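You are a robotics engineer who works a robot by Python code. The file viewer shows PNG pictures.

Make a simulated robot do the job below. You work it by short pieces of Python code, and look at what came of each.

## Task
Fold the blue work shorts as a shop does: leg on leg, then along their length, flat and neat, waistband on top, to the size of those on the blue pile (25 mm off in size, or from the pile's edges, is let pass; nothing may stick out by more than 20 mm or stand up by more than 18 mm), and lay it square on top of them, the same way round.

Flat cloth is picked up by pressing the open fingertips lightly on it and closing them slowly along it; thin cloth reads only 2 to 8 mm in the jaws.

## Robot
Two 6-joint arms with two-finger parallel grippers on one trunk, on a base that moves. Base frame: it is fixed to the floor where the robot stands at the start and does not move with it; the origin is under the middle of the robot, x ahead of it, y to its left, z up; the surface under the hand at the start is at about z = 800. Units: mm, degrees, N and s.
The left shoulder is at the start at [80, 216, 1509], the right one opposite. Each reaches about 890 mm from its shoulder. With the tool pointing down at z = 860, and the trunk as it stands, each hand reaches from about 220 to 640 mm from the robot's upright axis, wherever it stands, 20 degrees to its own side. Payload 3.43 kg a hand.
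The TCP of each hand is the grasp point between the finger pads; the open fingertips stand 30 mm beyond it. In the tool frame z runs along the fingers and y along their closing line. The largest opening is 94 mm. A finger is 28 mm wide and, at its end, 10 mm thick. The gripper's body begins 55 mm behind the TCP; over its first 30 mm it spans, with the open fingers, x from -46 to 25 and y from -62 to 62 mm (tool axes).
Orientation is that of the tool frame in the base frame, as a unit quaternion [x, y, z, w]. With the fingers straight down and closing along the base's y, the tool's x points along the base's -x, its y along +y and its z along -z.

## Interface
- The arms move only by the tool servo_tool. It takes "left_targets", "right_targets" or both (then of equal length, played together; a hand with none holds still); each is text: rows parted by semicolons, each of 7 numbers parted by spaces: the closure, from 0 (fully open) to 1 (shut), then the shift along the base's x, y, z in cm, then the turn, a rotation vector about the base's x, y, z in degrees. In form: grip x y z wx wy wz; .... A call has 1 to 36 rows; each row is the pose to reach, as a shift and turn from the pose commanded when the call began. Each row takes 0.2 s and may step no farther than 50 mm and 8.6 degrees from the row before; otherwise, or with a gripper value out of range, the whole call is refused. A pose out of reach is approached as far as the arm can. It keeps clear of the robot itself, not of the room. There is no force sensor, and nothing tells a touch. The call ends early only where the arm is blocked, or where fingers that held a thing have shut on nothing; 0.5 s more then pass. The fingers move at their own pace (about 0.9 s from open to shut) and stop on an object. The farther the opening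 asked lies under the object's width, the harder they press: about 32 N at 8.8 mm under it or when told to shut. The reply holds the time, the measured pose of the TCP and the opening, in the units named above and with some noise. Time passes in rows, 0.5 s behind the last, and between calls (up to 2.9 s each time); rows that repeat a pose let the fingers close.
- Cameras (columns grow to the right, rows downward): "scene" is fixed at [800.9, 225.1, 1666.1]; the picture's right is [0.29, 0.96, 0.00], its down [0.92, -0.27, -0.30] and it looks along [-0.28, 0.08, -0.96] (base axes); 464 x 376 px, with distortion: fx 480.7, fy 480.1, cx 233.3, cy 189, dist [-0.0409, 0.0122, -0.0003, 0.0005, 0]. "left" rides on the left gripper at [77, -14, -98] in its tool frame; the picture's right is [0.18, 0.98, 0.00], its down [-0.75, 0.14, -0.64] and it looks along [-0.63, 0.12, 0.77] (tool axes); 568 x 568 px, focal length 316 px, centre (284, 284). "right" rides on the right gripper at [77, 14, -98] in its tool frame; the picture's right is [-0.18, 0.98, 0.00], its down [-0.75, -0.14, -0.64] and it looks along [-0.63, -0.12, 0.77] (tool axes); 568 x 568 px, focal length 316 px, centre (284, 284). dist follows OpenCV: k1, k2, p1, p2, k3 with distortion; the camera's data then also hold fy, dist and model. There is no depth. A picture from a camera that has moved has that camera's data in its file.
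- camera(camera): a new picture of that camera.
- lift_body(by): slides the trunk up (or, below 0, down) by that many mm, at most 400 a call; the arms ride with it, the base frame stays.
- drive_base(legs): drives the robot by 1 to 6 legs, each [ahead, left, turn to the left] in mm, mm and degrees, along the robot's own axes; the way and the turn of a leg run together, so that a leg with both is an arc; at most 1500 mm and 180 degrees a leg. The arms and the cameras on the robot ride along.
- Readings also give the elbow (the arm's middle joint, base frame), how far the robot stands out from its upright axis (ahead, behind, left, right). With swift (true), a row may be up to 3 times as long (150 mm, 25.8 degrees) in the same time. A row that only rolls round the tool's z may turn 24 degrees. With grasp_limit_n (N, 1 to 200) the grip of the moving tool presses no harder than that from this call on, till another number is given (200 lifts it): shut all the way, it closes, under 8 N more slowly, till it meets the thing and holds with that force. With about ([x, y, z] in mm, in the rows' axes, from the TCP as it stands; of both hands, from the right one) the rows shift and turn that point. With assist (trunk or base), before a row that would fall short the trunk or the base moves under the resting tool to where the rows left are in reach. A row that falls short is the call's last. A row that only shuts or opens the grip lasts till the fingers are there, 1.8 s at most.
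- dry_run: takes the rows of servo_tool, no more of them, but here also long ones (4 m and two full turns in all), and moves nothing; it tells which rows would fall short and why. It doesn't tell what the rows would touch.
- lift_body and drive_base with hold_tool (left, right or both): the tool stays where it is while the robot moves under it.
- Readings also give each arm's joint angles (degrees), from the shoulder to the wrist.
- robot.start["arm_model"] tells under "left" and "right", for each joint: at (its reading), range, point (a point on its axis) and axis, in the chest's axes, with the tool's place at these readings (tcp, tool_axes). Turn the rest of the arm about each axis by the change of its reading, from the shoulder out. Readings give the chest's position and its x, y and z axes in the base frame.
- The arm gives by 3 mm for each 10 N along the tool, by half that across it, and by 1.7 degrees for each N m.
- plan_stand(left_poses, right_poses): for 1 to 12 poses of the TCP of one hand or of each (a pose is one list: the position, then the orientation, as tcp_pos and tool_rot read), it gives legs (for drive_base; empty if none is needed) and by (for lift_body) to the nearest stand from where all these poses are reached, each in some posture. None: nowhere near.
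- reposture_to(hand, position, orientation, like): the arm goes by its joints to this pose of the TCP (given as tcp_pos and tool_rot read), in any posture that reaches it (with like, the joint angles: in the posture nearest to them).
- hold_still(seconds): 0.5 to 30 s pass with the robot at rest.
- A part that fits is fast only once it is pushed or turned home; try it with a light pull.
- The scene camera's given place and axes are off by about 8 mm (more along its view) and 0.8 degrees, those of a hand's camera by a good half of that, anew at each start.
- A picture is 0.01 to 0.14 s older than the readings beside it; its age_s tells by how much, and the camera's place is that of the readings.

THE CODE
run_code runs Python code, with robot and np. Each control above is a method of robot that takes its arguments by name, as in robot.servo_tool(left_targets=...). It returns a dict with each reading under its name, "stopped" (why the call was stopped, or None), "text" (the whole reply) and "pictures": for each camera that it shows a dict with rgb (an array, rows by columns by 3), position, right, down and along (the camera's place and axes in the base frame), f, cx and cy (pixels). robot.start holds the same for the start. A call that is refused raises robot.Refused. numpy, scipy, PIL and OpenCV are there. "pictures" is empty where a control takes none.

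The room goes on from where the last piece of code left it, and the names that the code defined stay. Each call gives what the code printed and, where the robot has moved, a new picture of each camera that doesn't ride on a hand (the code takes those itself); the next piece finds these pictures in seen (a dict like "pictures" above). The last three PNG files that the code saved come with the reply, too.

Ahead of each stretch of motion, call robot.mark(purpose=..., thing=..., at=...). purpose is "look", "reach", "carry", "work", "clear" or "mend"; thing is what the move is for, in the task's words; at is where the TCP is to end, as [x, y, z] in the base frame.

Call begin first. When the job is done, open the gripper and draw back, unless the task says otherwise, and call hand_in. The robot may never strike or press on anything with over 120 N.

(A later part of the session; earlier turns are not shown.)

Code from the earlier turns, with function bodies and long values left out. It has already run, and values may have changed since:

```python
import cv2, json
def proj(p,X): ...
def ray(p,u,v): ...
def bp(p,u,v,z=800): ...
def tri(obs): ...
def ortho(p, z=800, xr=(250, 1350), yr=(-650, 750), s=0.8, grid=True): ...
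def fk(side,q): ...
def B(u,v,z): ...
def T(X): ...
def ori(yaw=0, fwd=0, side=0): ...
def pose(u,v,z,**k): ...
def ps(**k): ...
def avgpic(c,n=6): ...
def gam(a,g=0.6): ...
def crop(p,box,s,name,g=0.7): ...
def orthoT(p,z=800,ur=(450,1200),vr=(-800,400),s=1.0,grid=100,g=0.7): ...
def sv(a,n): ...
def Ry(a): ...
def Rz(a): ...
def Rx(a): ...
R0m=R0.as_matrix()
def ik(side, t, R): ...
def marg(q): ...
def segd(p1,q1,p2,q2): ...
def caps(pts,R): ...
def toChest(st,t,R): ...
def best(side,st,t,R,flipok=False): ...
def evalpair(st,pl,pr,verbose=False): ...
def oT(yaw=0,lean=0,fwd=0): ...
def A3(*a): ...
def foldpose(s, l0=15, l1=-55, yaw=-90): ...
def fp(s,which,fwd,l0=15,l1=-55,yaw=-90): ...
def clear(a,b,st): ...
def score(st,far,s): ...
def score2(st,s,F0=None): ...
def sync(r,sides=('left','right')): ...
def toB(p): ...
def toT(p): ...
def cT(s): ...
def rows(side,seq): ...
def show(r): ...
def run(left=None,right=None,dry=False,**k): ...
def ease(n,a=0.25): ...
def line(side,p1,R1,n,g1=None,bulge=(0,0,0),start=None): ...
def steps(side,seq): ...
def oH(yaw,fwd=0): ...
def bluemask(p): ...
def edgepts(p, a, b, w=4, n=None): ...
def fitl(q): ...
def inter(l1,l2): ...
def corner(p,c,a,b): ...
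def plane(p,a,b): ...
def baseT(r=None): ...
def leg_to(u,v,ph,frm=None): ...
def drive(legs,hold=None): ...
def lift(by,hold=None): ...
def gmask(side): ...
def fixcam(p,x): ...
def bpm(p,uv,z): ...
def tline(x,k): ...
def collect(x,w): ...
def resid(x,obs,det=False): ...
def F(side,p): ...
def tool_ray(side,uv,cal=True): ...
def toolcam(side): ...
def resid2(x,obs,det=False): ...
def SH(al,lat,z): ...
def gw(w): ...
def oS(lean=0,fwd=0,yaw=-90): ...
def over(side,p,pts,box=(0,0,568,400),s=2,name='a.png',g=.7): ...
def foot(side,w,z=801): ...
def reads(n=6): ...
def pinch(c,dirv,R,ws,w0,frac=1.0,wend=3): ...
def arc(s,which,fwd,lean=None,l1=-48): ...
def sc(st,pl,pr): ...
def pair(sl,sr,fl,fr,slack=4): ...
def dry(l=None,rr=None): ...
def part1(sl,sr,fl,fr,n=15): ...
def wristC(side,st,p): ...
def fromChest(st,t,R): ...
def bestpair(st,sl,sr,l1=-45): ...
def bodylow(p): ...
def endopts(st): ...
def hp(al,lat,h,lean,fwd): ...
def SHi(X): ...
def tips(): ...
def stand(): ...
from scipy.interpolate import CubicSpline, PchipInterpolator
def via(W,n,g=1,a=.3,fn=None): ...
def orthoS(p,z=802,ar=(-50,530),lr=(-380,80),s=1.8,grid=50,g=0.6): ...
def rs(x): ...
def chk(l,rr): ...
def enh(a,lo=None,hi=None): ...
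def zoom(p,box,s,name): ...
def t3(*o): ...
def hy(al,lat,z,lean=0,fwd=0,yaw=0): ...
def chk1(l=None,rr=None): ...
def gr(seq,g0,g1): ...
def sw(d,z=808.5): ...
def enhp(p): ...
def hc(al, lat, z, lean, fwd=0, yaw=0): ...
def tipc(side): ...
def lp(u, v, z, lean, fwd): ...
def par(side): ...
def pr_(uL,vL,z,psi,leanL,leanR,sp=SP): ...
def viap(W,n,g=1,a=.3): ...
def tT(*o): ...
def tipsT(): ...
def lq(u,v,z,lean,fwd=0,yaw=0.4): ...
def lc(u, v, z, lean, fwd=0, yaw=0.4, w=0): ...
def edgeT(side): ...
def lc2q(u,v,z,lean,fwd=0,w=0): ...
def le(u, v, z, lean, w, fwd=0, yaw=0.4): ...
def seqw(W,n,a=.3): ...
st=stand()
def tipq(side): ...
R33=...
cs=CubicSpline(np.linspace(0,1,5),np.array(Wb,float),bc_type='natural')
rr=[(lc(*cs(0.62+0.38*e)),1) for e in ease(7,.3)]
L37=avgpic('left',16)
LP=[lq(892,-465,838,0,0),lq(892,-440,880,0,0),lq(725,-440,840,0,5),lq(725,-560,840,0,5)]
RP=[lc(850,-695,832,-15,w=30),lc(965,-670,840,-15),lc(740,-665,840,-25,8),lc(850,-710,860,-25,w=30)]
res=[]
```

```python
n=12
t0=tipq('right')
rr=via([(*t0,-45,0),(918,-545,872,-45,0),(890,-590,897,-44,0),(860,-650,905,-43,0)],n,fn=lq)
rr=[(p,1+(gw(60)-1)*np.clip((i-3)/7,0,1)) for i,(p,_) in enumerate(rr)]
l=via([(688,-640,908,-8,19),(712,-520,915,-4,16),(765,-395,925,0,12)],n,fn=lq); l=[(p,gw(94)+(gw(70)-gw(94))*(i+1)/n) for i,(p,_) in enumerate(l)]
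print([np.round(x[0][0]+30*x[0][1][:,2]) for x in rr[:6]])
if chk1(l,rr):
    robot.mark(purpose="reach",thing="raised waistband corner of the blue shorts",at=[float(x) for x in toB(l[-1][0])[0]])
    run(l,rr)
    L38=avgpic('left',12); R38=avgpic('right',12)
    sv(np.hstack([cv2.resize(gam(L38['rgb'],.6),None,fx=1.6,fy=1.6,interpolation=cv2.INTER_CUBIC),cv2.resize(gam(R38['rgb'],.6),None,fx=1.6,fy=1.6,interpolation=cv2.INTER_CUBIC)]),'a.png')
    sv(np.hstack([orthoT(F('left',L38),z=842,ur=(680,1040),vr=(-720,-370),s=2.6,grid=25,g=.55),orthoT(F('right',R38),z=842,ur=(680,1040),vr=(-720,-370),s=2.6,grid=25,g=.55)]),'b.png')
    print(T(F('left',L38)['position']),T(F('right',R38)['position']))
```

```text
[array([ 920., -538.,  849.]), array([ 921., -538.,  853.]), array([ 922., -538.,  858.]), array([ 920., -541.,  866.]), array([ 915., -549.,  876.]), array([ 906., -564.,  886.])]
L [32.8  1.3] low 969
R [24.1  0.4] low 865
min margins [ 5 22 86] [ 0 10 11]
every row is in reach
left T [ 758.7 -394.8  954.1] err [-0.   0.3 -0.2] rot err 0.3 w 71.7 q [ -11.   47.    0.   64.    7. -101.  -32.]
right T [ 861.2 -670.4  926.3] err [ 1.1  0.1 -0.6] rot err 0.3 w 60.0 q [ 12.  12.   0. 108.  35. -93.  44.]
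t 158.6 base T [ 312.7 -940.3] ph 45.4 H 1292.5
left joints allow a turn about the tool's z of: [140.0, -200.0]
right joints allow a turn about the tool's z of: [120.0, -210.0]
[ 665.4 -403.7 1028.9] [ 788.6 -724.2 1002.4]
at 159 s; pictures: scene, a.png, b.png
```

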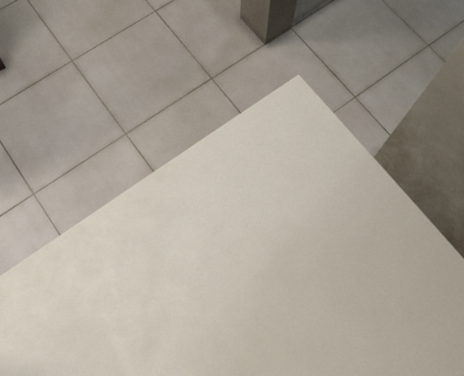

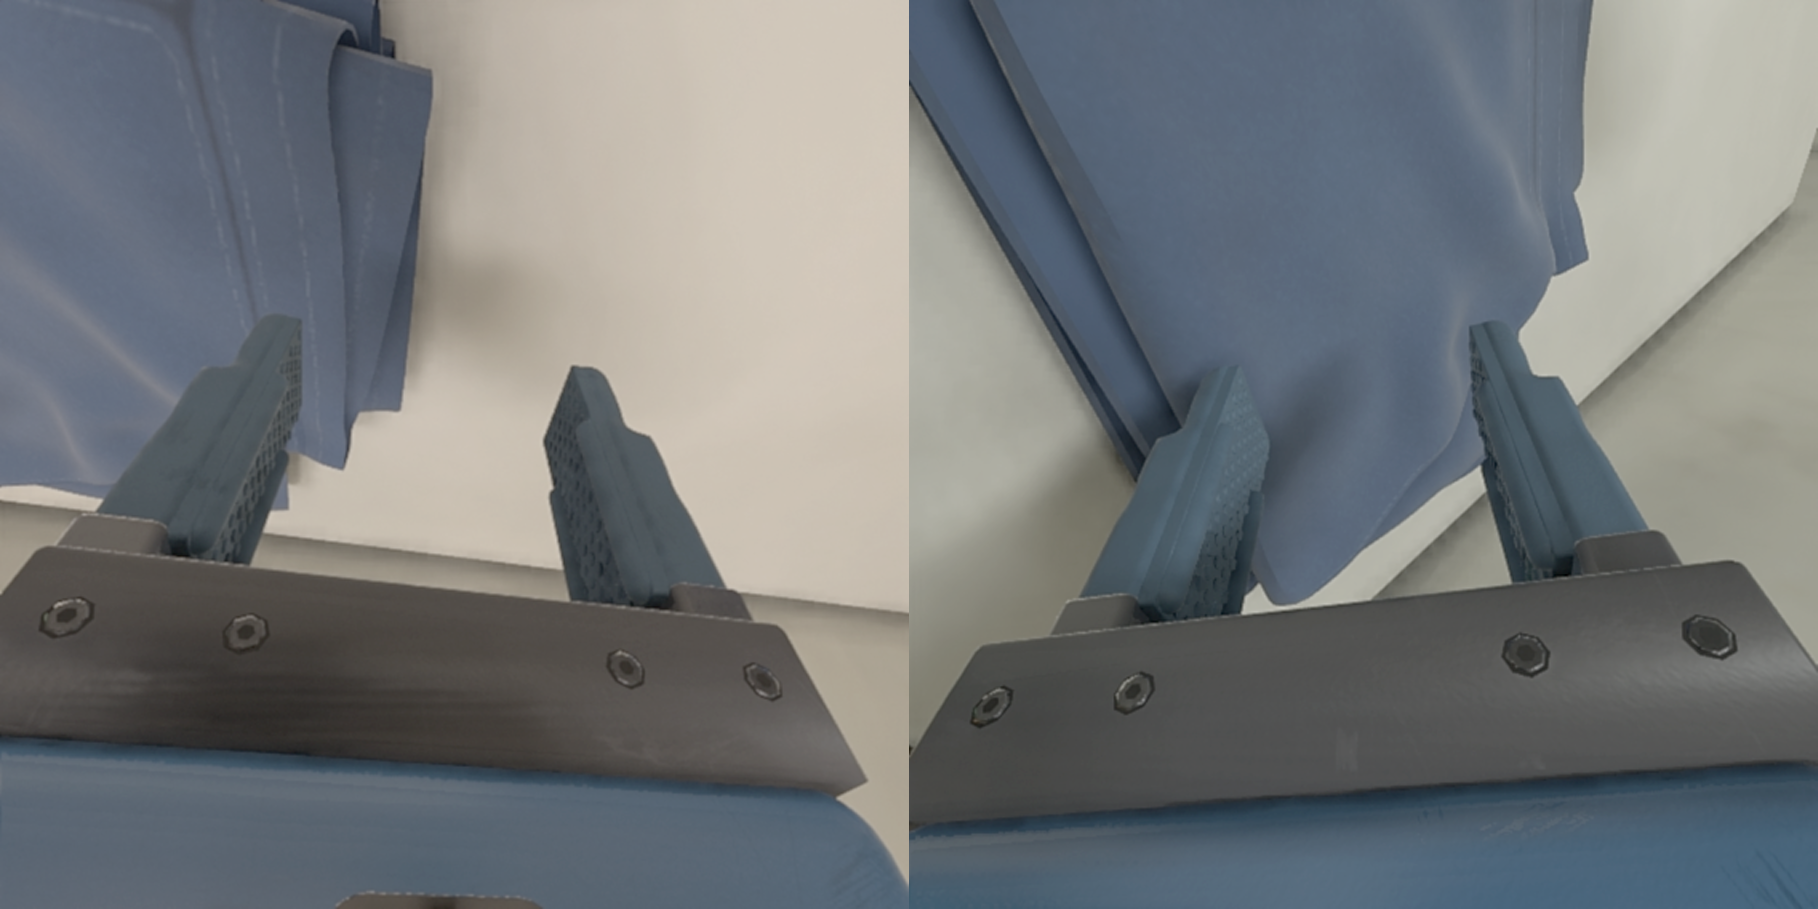

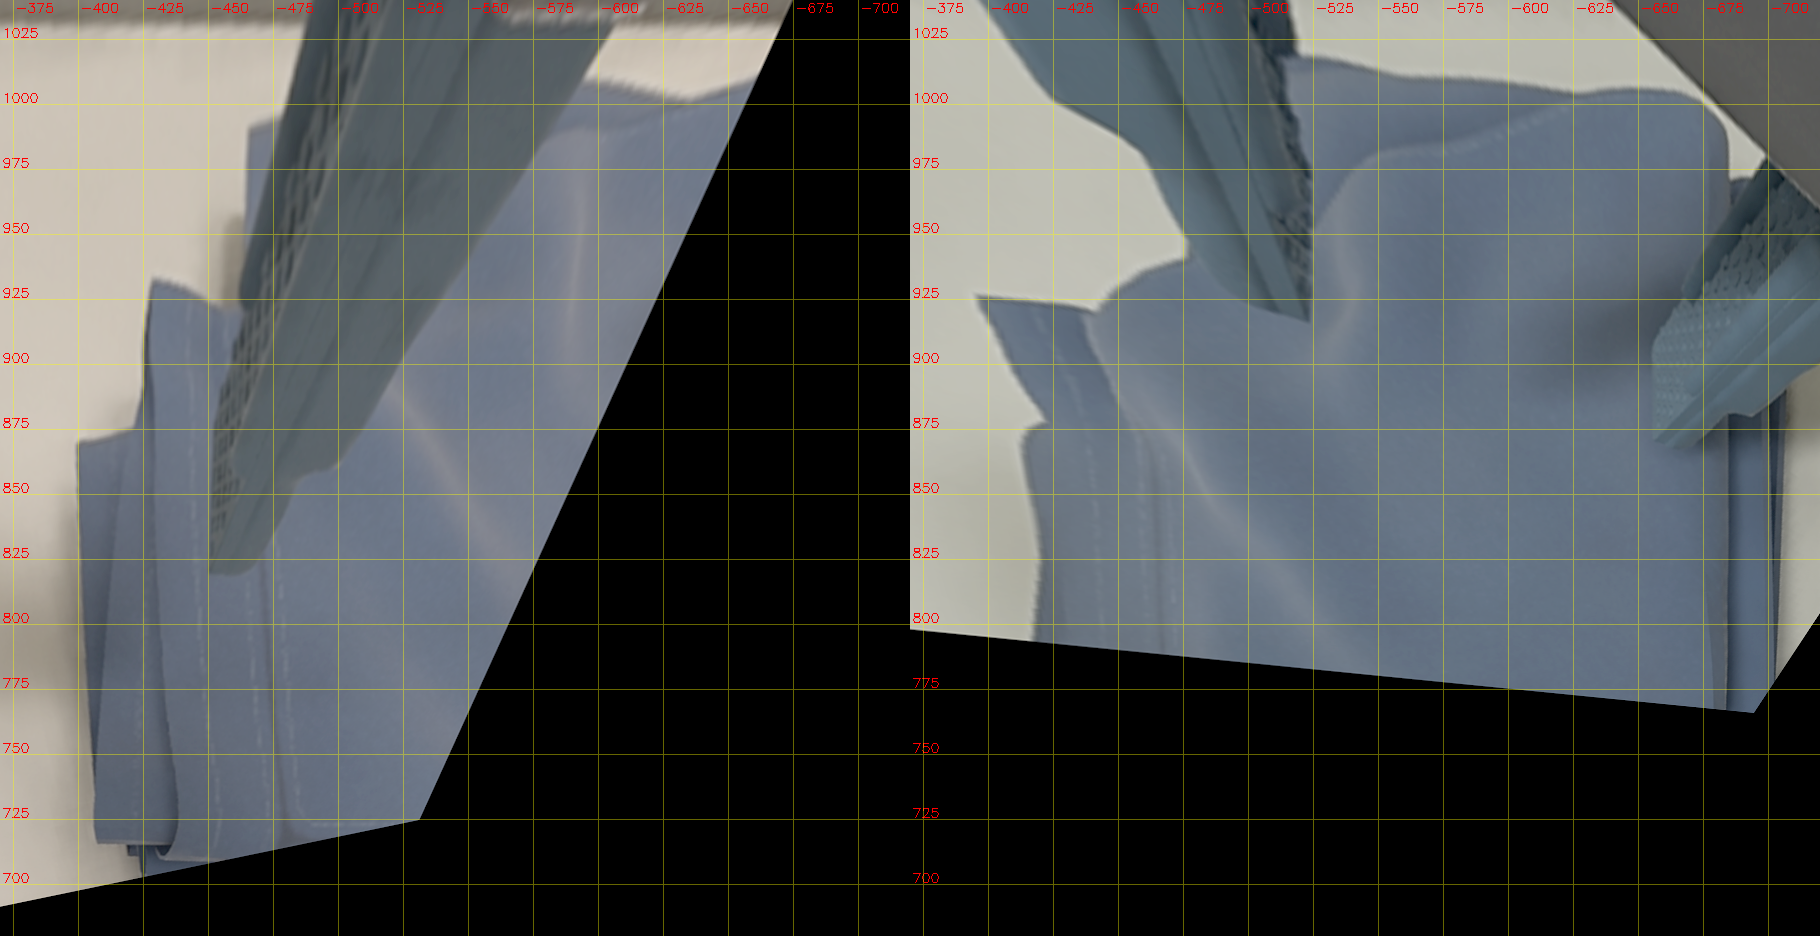

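```python
print('tab',tT(('left',L38,215.5,293),('right',R38,424.5,162.5)))
def ue(u,v,z,lean,w,fwd=0,yaw=0.4):
    # pose by the inner tip edge of the left-hand (upper) finger
    R=Rz(np.radians(yaw))@Rx(-np.radians(lean))@Ry(-np.radians(fwd))@R0m; return (A3(u,v,z)-30*R[:,2]-(w/2)*R[:,1],R)
def seqf(fn,W,n,a=.3):
    W=np.array(W,float); cs=CubicSpline(np.linspace(0,1,len(W)),W,bc_type='natural') if len(W)>2 else (lambda e: W[0]+(W[1]-W[0])*e)
    return [(fn(*cs(e)),float(np.clip(gw(cs(e)[4]),0,1))) for e in ease(n,a)]
p,R=cT('right'); e0=p+30*R[:,2]+30*R[:,1]; print(e0)
rr=seqf(ue,[(*e0,-43,60),(863,-652,886,-25,42),(865,-657,852,-15,35),(865,-657,840.6,-14,34)],11)
print([np.round(x[0][0]+30*x[0][1][:,2]-(94*(1-x[1])/2+10)*x[0][1][:,1],1) for x in rr])
if chk1(None,rr):
    robot.mark(purpose="reach",thing="fold of the blue shorts",at=[float(x) for x in toB(rr[-1][0])[0]])
    run(None,rr)
    L39=avgpic('left',8); R39=avgpic('right',8)
    sv(cv2.resize(gam(R39['rgb'],.55),None,fx=2,fy=2,interpolation=cv2.INTER_CUBIC),'a.png')
    print(T(F('right',R39)['position']))
```

```text
tab (array([ 913.6, -425.7,  855.5]), [array([-0. ,  1.2]), array([-0.9, -0.7])])
[ 859.8 -628.1  925.5]
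[array([ 860.4, -681. ,  877.2]), array([ 861. , -685.8,  875.7]), array([ 861.9, -692.5,  872.3]), array([ 863.1, -698.3,  865.8]), array([ 864.1, -700.8,  856.7]), array([ 864.9, -700.9,  846.9]), array([ 865.4, -700.3,  838.9]), array([ 865.5, -699.9,  833.9]), array([ 865.4, -699.8,  831.5]), array([ 865.3, -699.7,  830.3]), array([ 865.3, -699.7,  830. ])]
R [11.5  6.6] low 904
min margins [14  8 87] [0 4 0]
every row is in reach
left T [ 758.3 -395.1  954.3] err [-0.5 -0.1 -0. ] rot err 0.3 w 71.7 q [ -11.   47.    0.   64.    7. -101.  -32.]
right T [ 866.3 -681.1  866.8] err [ 1.1 -0.3  1.2] rot err 0.3 w 34.4 q [   4.   19.    0.   96.   11. -106.   45.]
t 160.8 base T [ 312.7 -940.2] ph 45.4 H 1292.6
right joints allow a turn about the tool's z of: [120.0, -210.0]
[ 793.3 -691.6  958.9]
at 161 s; pictures: scene, a.png
```

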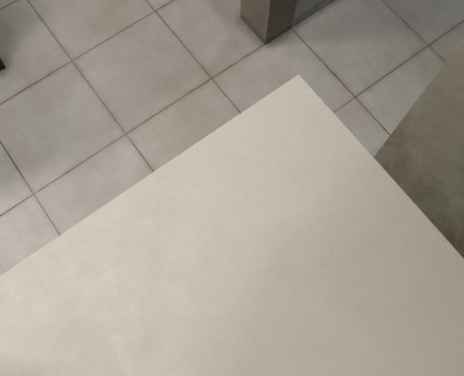

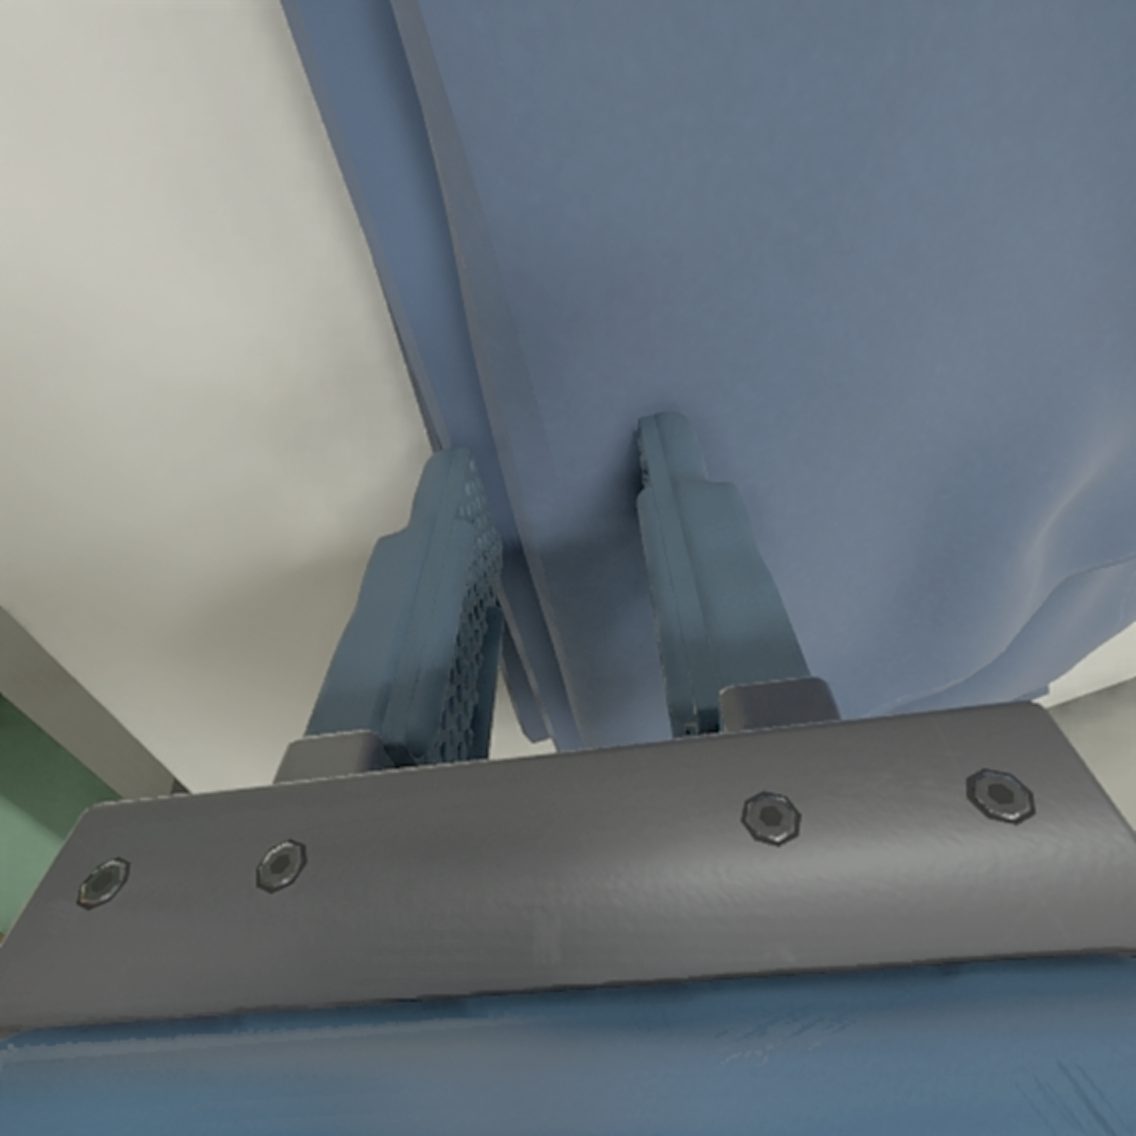

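```python
ws=[34,30,26,22,18,14,10.5,9.5,9.5]
gs=[30,26,22,18,14,0,0,0,0]
rr=[(ue(865,-657,840.8 if i<6 else 841.3,-14,w),gw(g)) for i,(w,g) in enumerate(zip(ws,gs))]
if chk1(None,rr):
    robot.mark(purpose="reach",thing="fold of the blue shorts, pinched",at=[float(x) for x in toB(rr[-1][0])[0]])
    run(None,rr,grasp_limit_n=12)
    L40=avgpic('left',8); R40=avgpic('right',8)
    sv(cv2.resize(gam(R40['rgb'],.55),None,fx=2,fy=2,interpolation=cv2.INTER_CUBIC),'a.png')
    sv(np.hstack([orthoT(F('left',p),z=842,ur=(680,1040),vr=(-680,-370),s=2.6,grid=25,g=.55) for p in (L38,L40)]),'b.png')
```

```text
R [2. 0.] low 904
min margins [ 14   9 103] [0 0 0]
every row is in reach
left T [ 758.2 -395.2  954.3] err [-0.5 -0.2 -0. ] rot err 0.3 w 71.7 q [ -11.   47.    0.   64.    7. -101.  -32.]
right T [ 866.1 -669.1  869.6] err [ 1.  -0.3  0.3] rot err 0.1 w 5.1 q [   3.   21.    0.   95.   11. -106.   46.]
t 163.3 base T [ 312.7 -940.1] ph 45.4 H 1292.5
right joints allow a turn about the tool's z of: [120.0, -210.0]
at 163 s; pictures: scene, a.png, b.png
```

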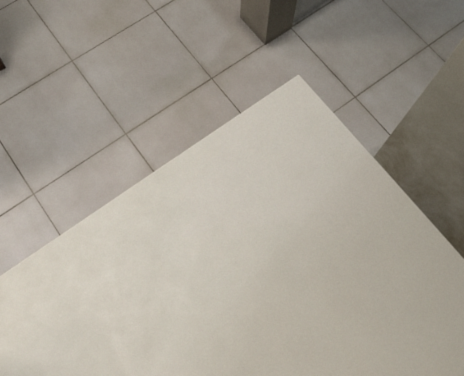

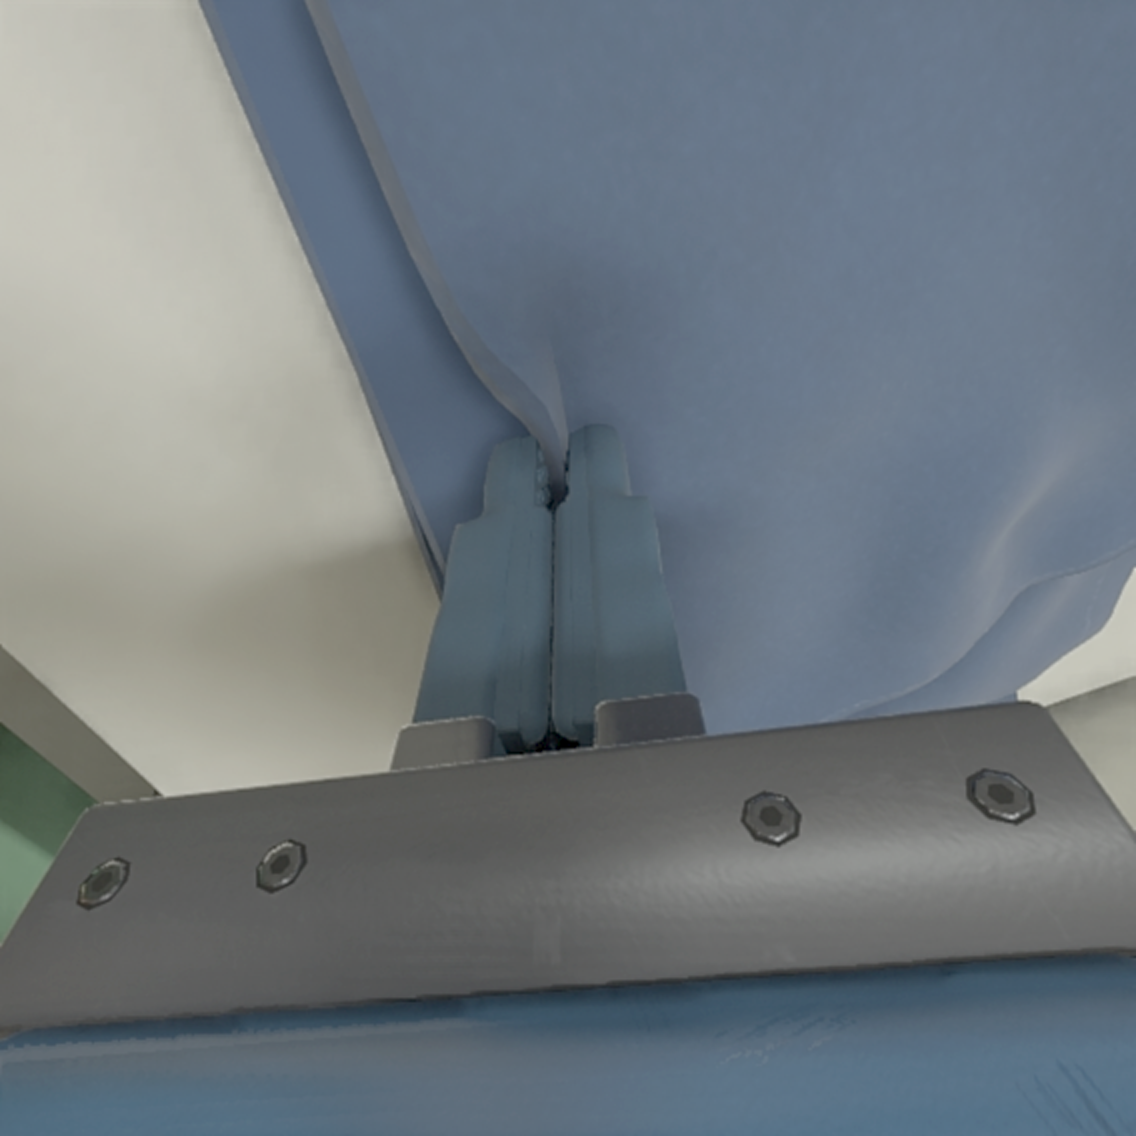

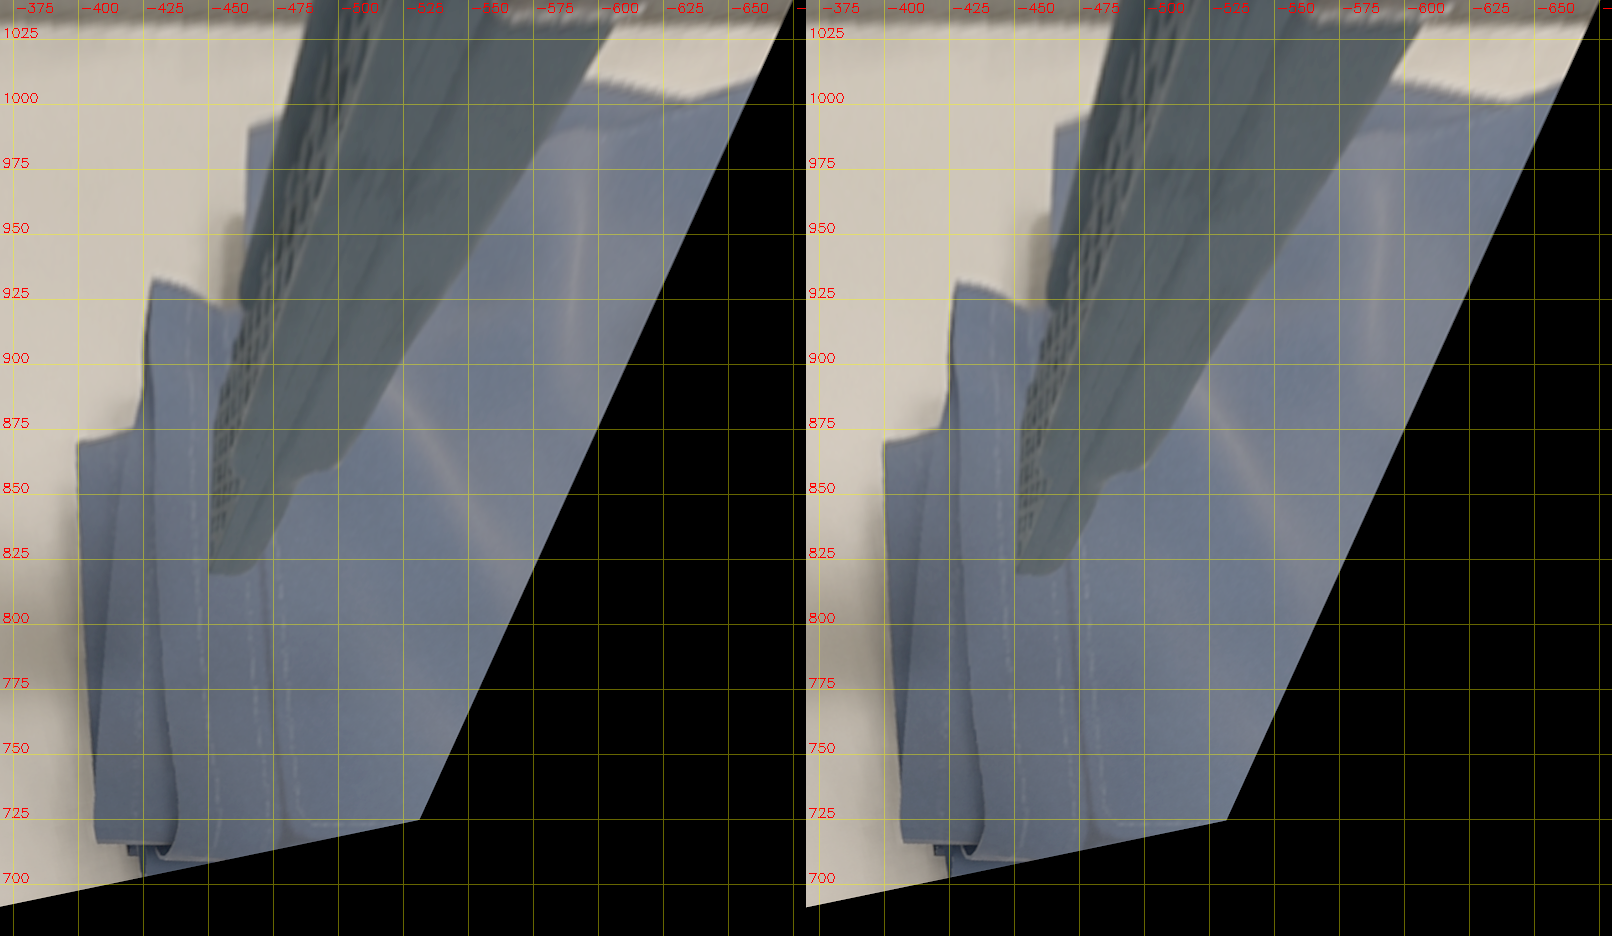

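```python
t0=tipq('right'); print(t0)
rr=via([(*t0,-14,0),(865,-664,845,-26,0),(865,-671.5,846.5,-38,0),(865,-680,846,-48,0)],9,fn=lq)
if chk1(None,rr):
    robot.mark(purpose="carry",thing="folded blue shorts, drawn square with the pile",at=[float(x) for x in toB(rr[-1][0])[0]])
    run(None,rr)
    L41=avgpic('left',8); R41=avgpic('right',8)
    sv(cv2.resize(gam(R41['rgb'],.55),None,fx=2,fy=2,interpolation=cv2.INTER_CUBIC),'a.png')
    sv(np.hstack([orthoT(F('left',p),z=842,ur=(680,1040),vr=(-680,-370),s=2.6,grid=25,g=.55) for p in (L40,L41)]),'b.png')
```

```text
[ 865.  -661.6  840.2]
R [6.5 5.8] low 857
min margins [14 10 76] [0 0 7]
every row is in reach
left T [ 758.6 -394.7  953.7] err [-0.1  0.3 -0.6] rot err 0.3 w 71.7 q [ -11.   47.    0.   64.    7. -101.  -32.]
right T [ 866.3 -701.3  865. ] err [ 1.2  1.  -1.1] rot err 0.5 w 4.2 q [ 18.   6.   0. 103.  42. -84.  32.]
t 165.5 base T [ 312.7 -940.1] ph 45.4 H 1292.5
right joints allow a turn about the tool's z of: [140.0, -200.0]
at 166 s; pictures: scene, a.png, b.png
```

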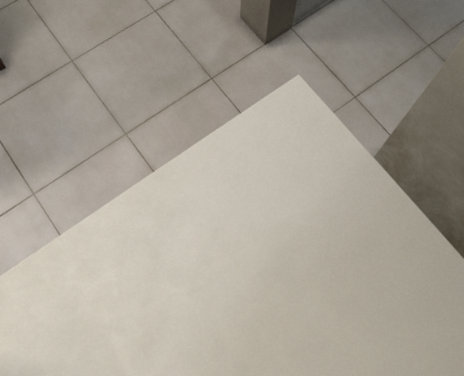

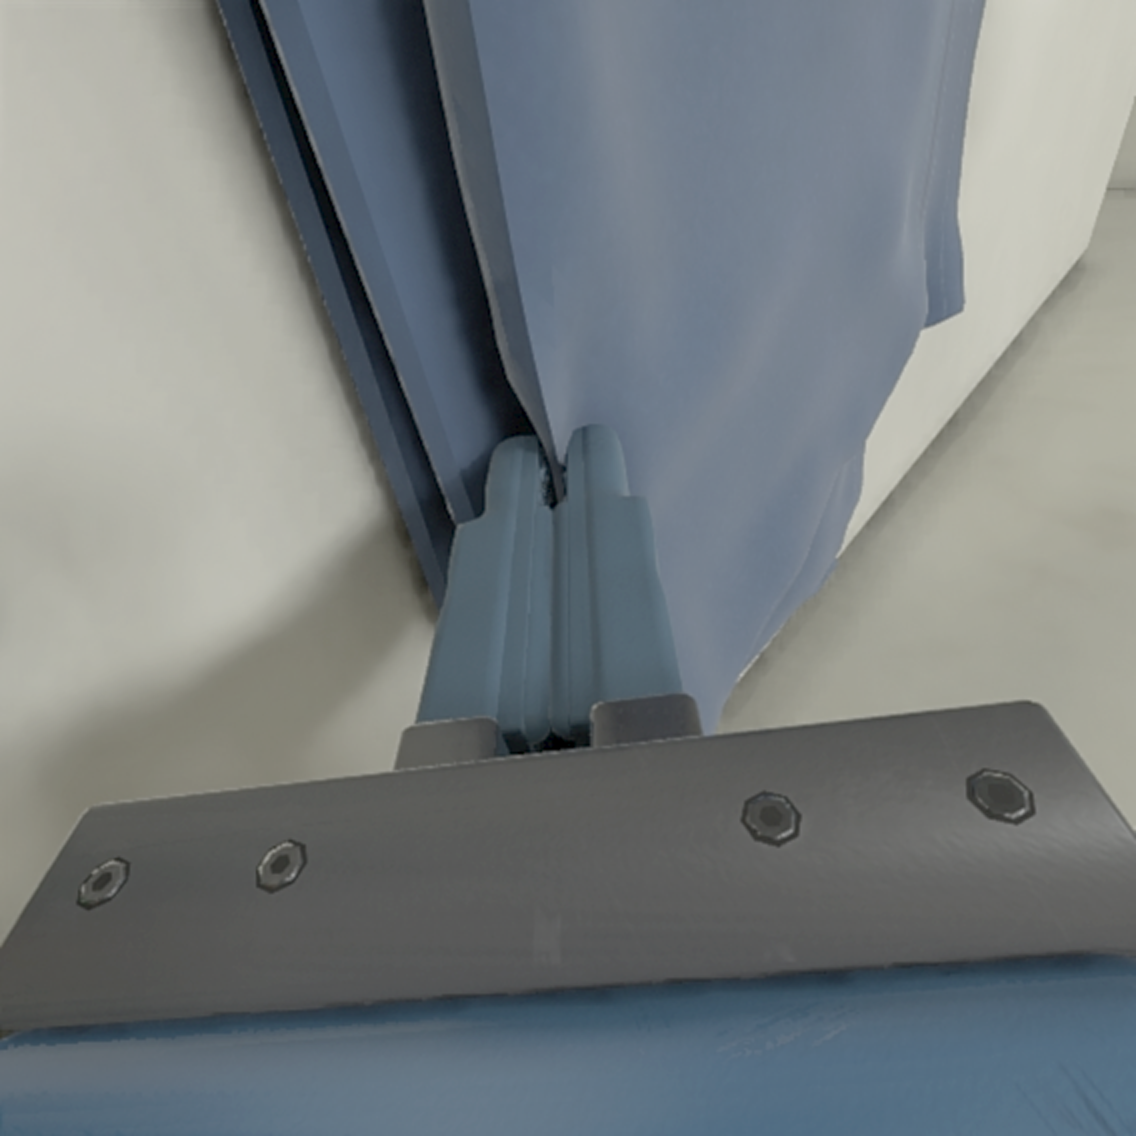

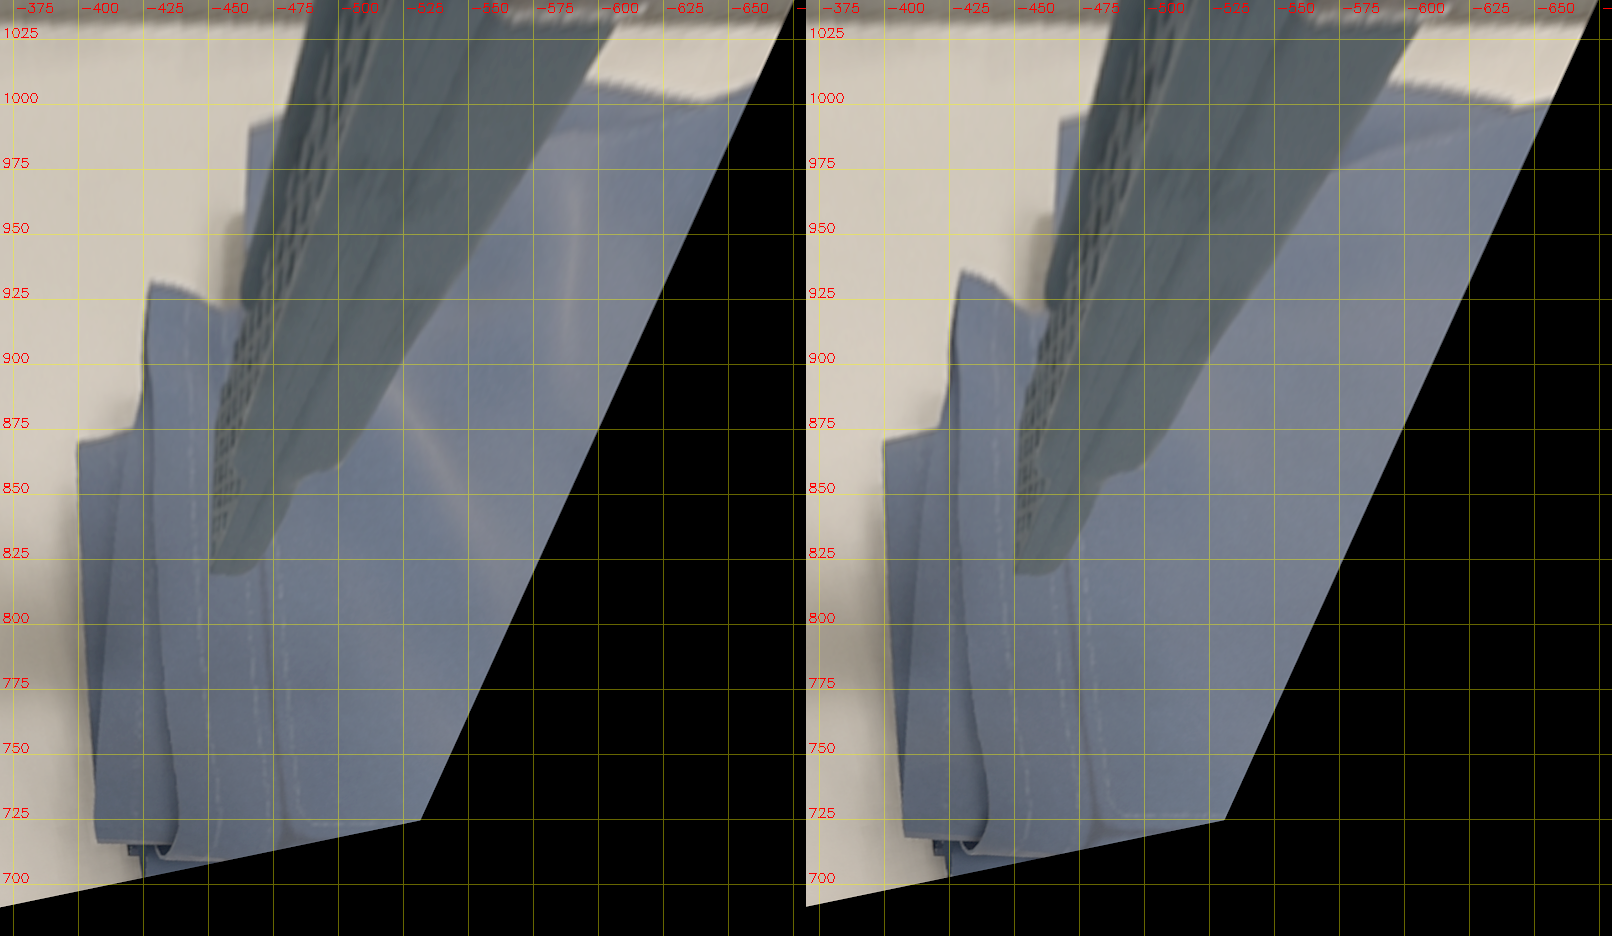

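```python
rr=via([(865,-680,846,-48,0),(865,-693,845,-54,0)],6,fn=lq)
if chk1(None,rr):
    robot.mark(purpose="carry",thing="folded blue shorts, drawn square with the pile",at=[float(x) for x in toB(rr[-1][0])[0]])
    run(None,rr)
    L42=avgpic('left',8); R42=avgpic('right',8)
    sv(cv2.resize(gam(R42['rgb'],.55),None,fx=2,fy=2,interpolation=cv2.INTER_CUBIC),'a.png')
    sv(np.hstack([orthoT(F('left',p),z=842,ur=(680,1040),vr=(-680,-370),s=2.6,grid=25,g=.55) for p in (L41,L42)]),'b.png')
```

```text
R [3.7 1.4] low 845
min margins [14 31 73] [0 0 3]
every row is in reach
left T [ 758.7 -394.8  953.7] err [-0.   0.3 -0.6] rot err 0.3 w 71.7 q [ -11.   47.    0.   64.    7. -101.  -32.]
right T [ 866.  -716.9  861.5] err [ 0.9  0.4 -1.1] rot err 0.2 w 4.2 q [ 22.   3.   0. 102.  49. -81.  26.]
t 167.0 base T [ 312.7 -940.3] ph 45.4 H 1292.5
right joints allow a turn about the tool's z of: [140.0, -190.0]
at 167 s; pictures: scene, a.png, b.png
```

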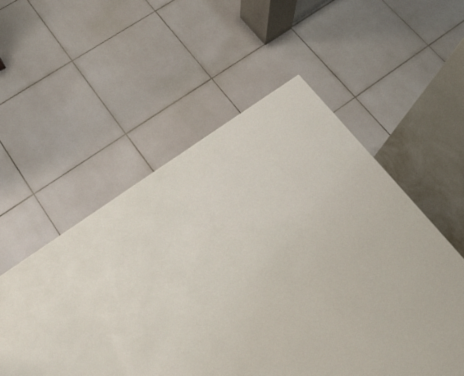

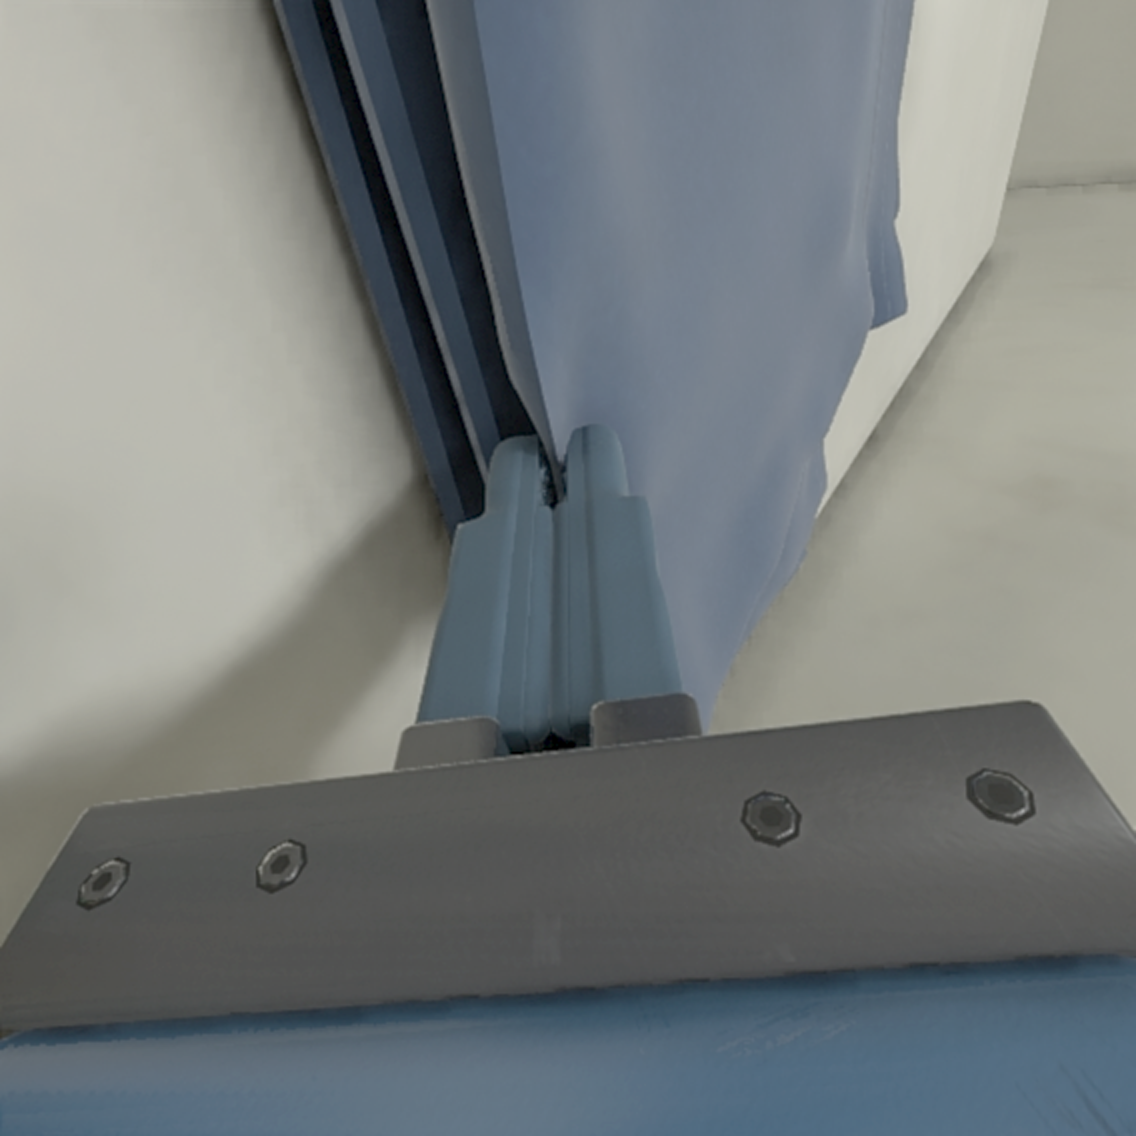

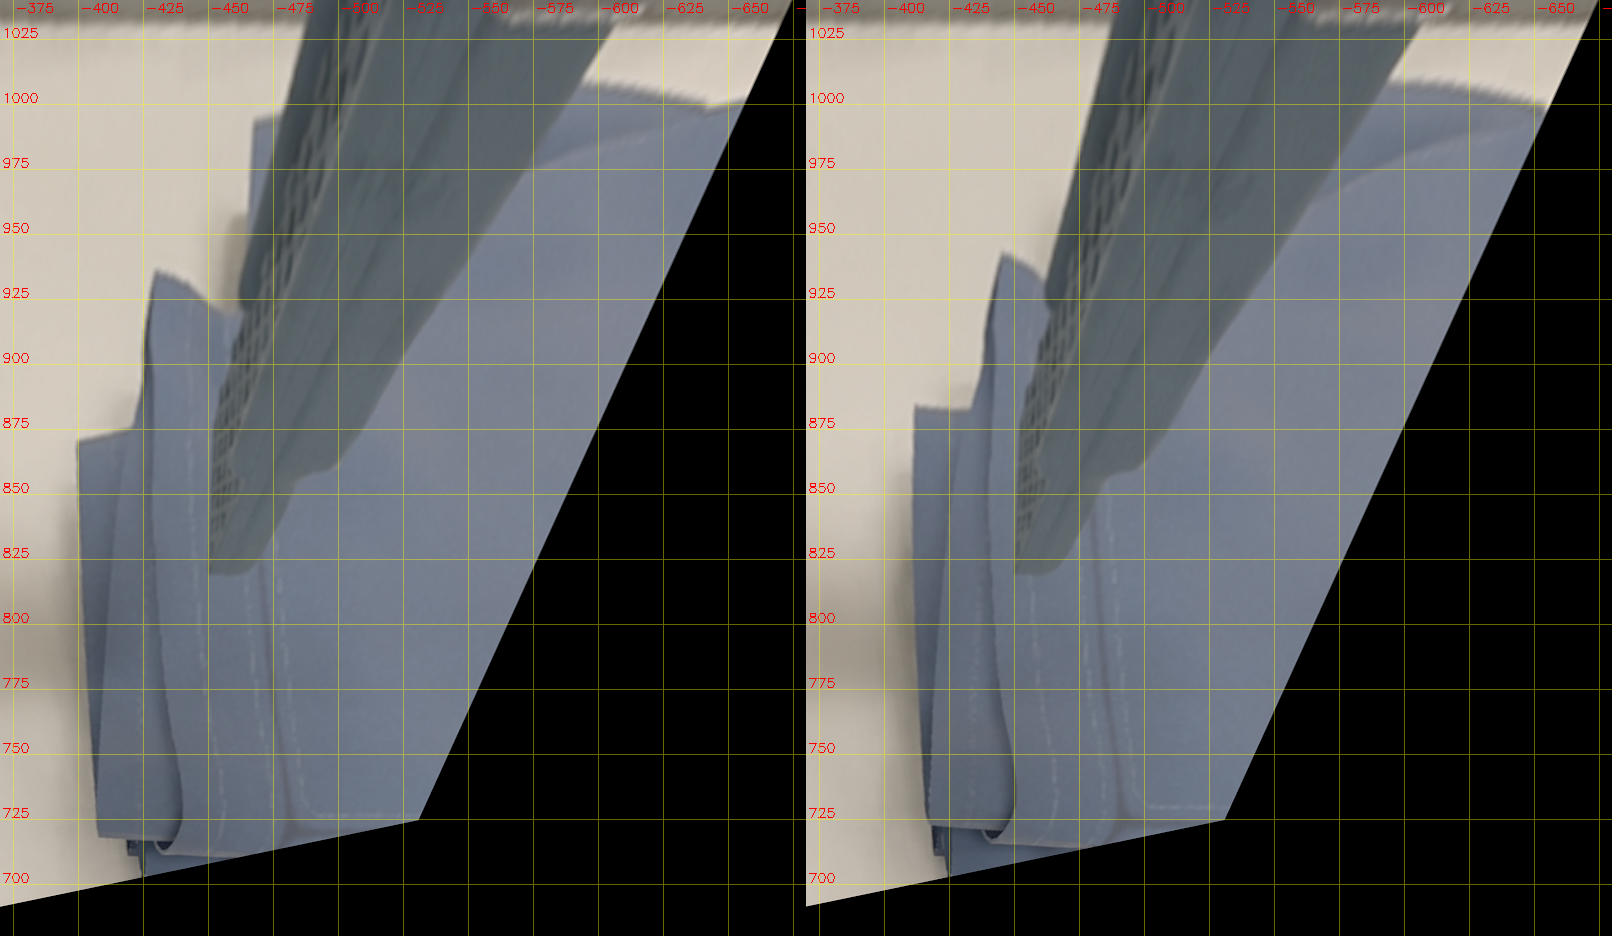

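```python
def lqw(u,v,z,lean,w,fwd=0): return lq(u,v,z,lean,fwd)
rr=[(cT('right'),gw(18)),(cT('right'),gw(28))]
rr+=seqf(lqw,[(865,-693,845,-54,28),(865,-712,851,-52,32),(858,-722,872,-44,50),(835,-690,905,-32,70)],11)
print([np.round(x[0][0]+30*x[0][1][:,2]-(94*(1-x[1])/2)*x[0][1][:,1],1) for x in rr])
if chk1(None,rr):
    robot.mark(purpose="clear",thing="fold of the blue shorts",at=[float(x) for x in toB(rr[-1][0])[0]])
    run(None,rr)
    L43=avgpic('left',8); R43=avgpic('right',12)
    sv(cv2.resize(gam(R43['rgb'],.55),None,fx=2,fy=2,interpolation=cv2.INTER_CUBIC),'a.png')
    sv(np.hstack([orthoT(F('left',L43),z=842,ur=(680,1040),vr=(-730,-380),s=2.6,grid=25,g=.55),orthoT(F('right',R43),z=842,ur=(680,1040),vr=(-730,-380),s=2.6,grid=25,g=.55)]),'b.png')
    print(T(F('right',R43)['position']))
```

```text
[array([ 865. , -698.3,  837.7]), array([ 865.1, -701.2,  833.7]), array([ 865.1, -702.3,  833.8]), array([ 865.2, -705.7,  834.3]), array([ 865.4, -711.5,  835.4]), array([ 865.2, -719.8,  837.7]), array([ 864.3, -729.5,  841.7]), array([ 861.8, -737.5,  847.9]), array([ 856.8, -739.8,  856.8]), array([ 848.8, -734.3,  868. ]), array([ 841.5, -726.7,  878. ]), array([ 836.8, -721.5,  884.3]), array([ 835.2, -719.7,  886.5])]
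R [19.6  4.5] low 845
min margins [14  9 72] [ 0 12  4]
every row is in reach
left T [ 758.7 -394.9  953.7] err [-0.1  0.2 -0.6] rot err 0.3 w 71.7 q [ -11.   47.    0.   64.    7. -101.  -32.]
right T [ 836.5 -705.4  930. ] err [ 1.4  0.5 -0.4] rot err 0.2 w 68.8 q [  10.   11.    0.  116.   27. -105.   47.]
t 170.4 base T [ 312.7 -940.3] ph 45.4 H 1292.5
right joints allow a turn about the tool's z of: [120.0, -210.0]
[ 763.5 -743.9 1014.7]
at 170 s; pictures: scene, a.png, b.png
```

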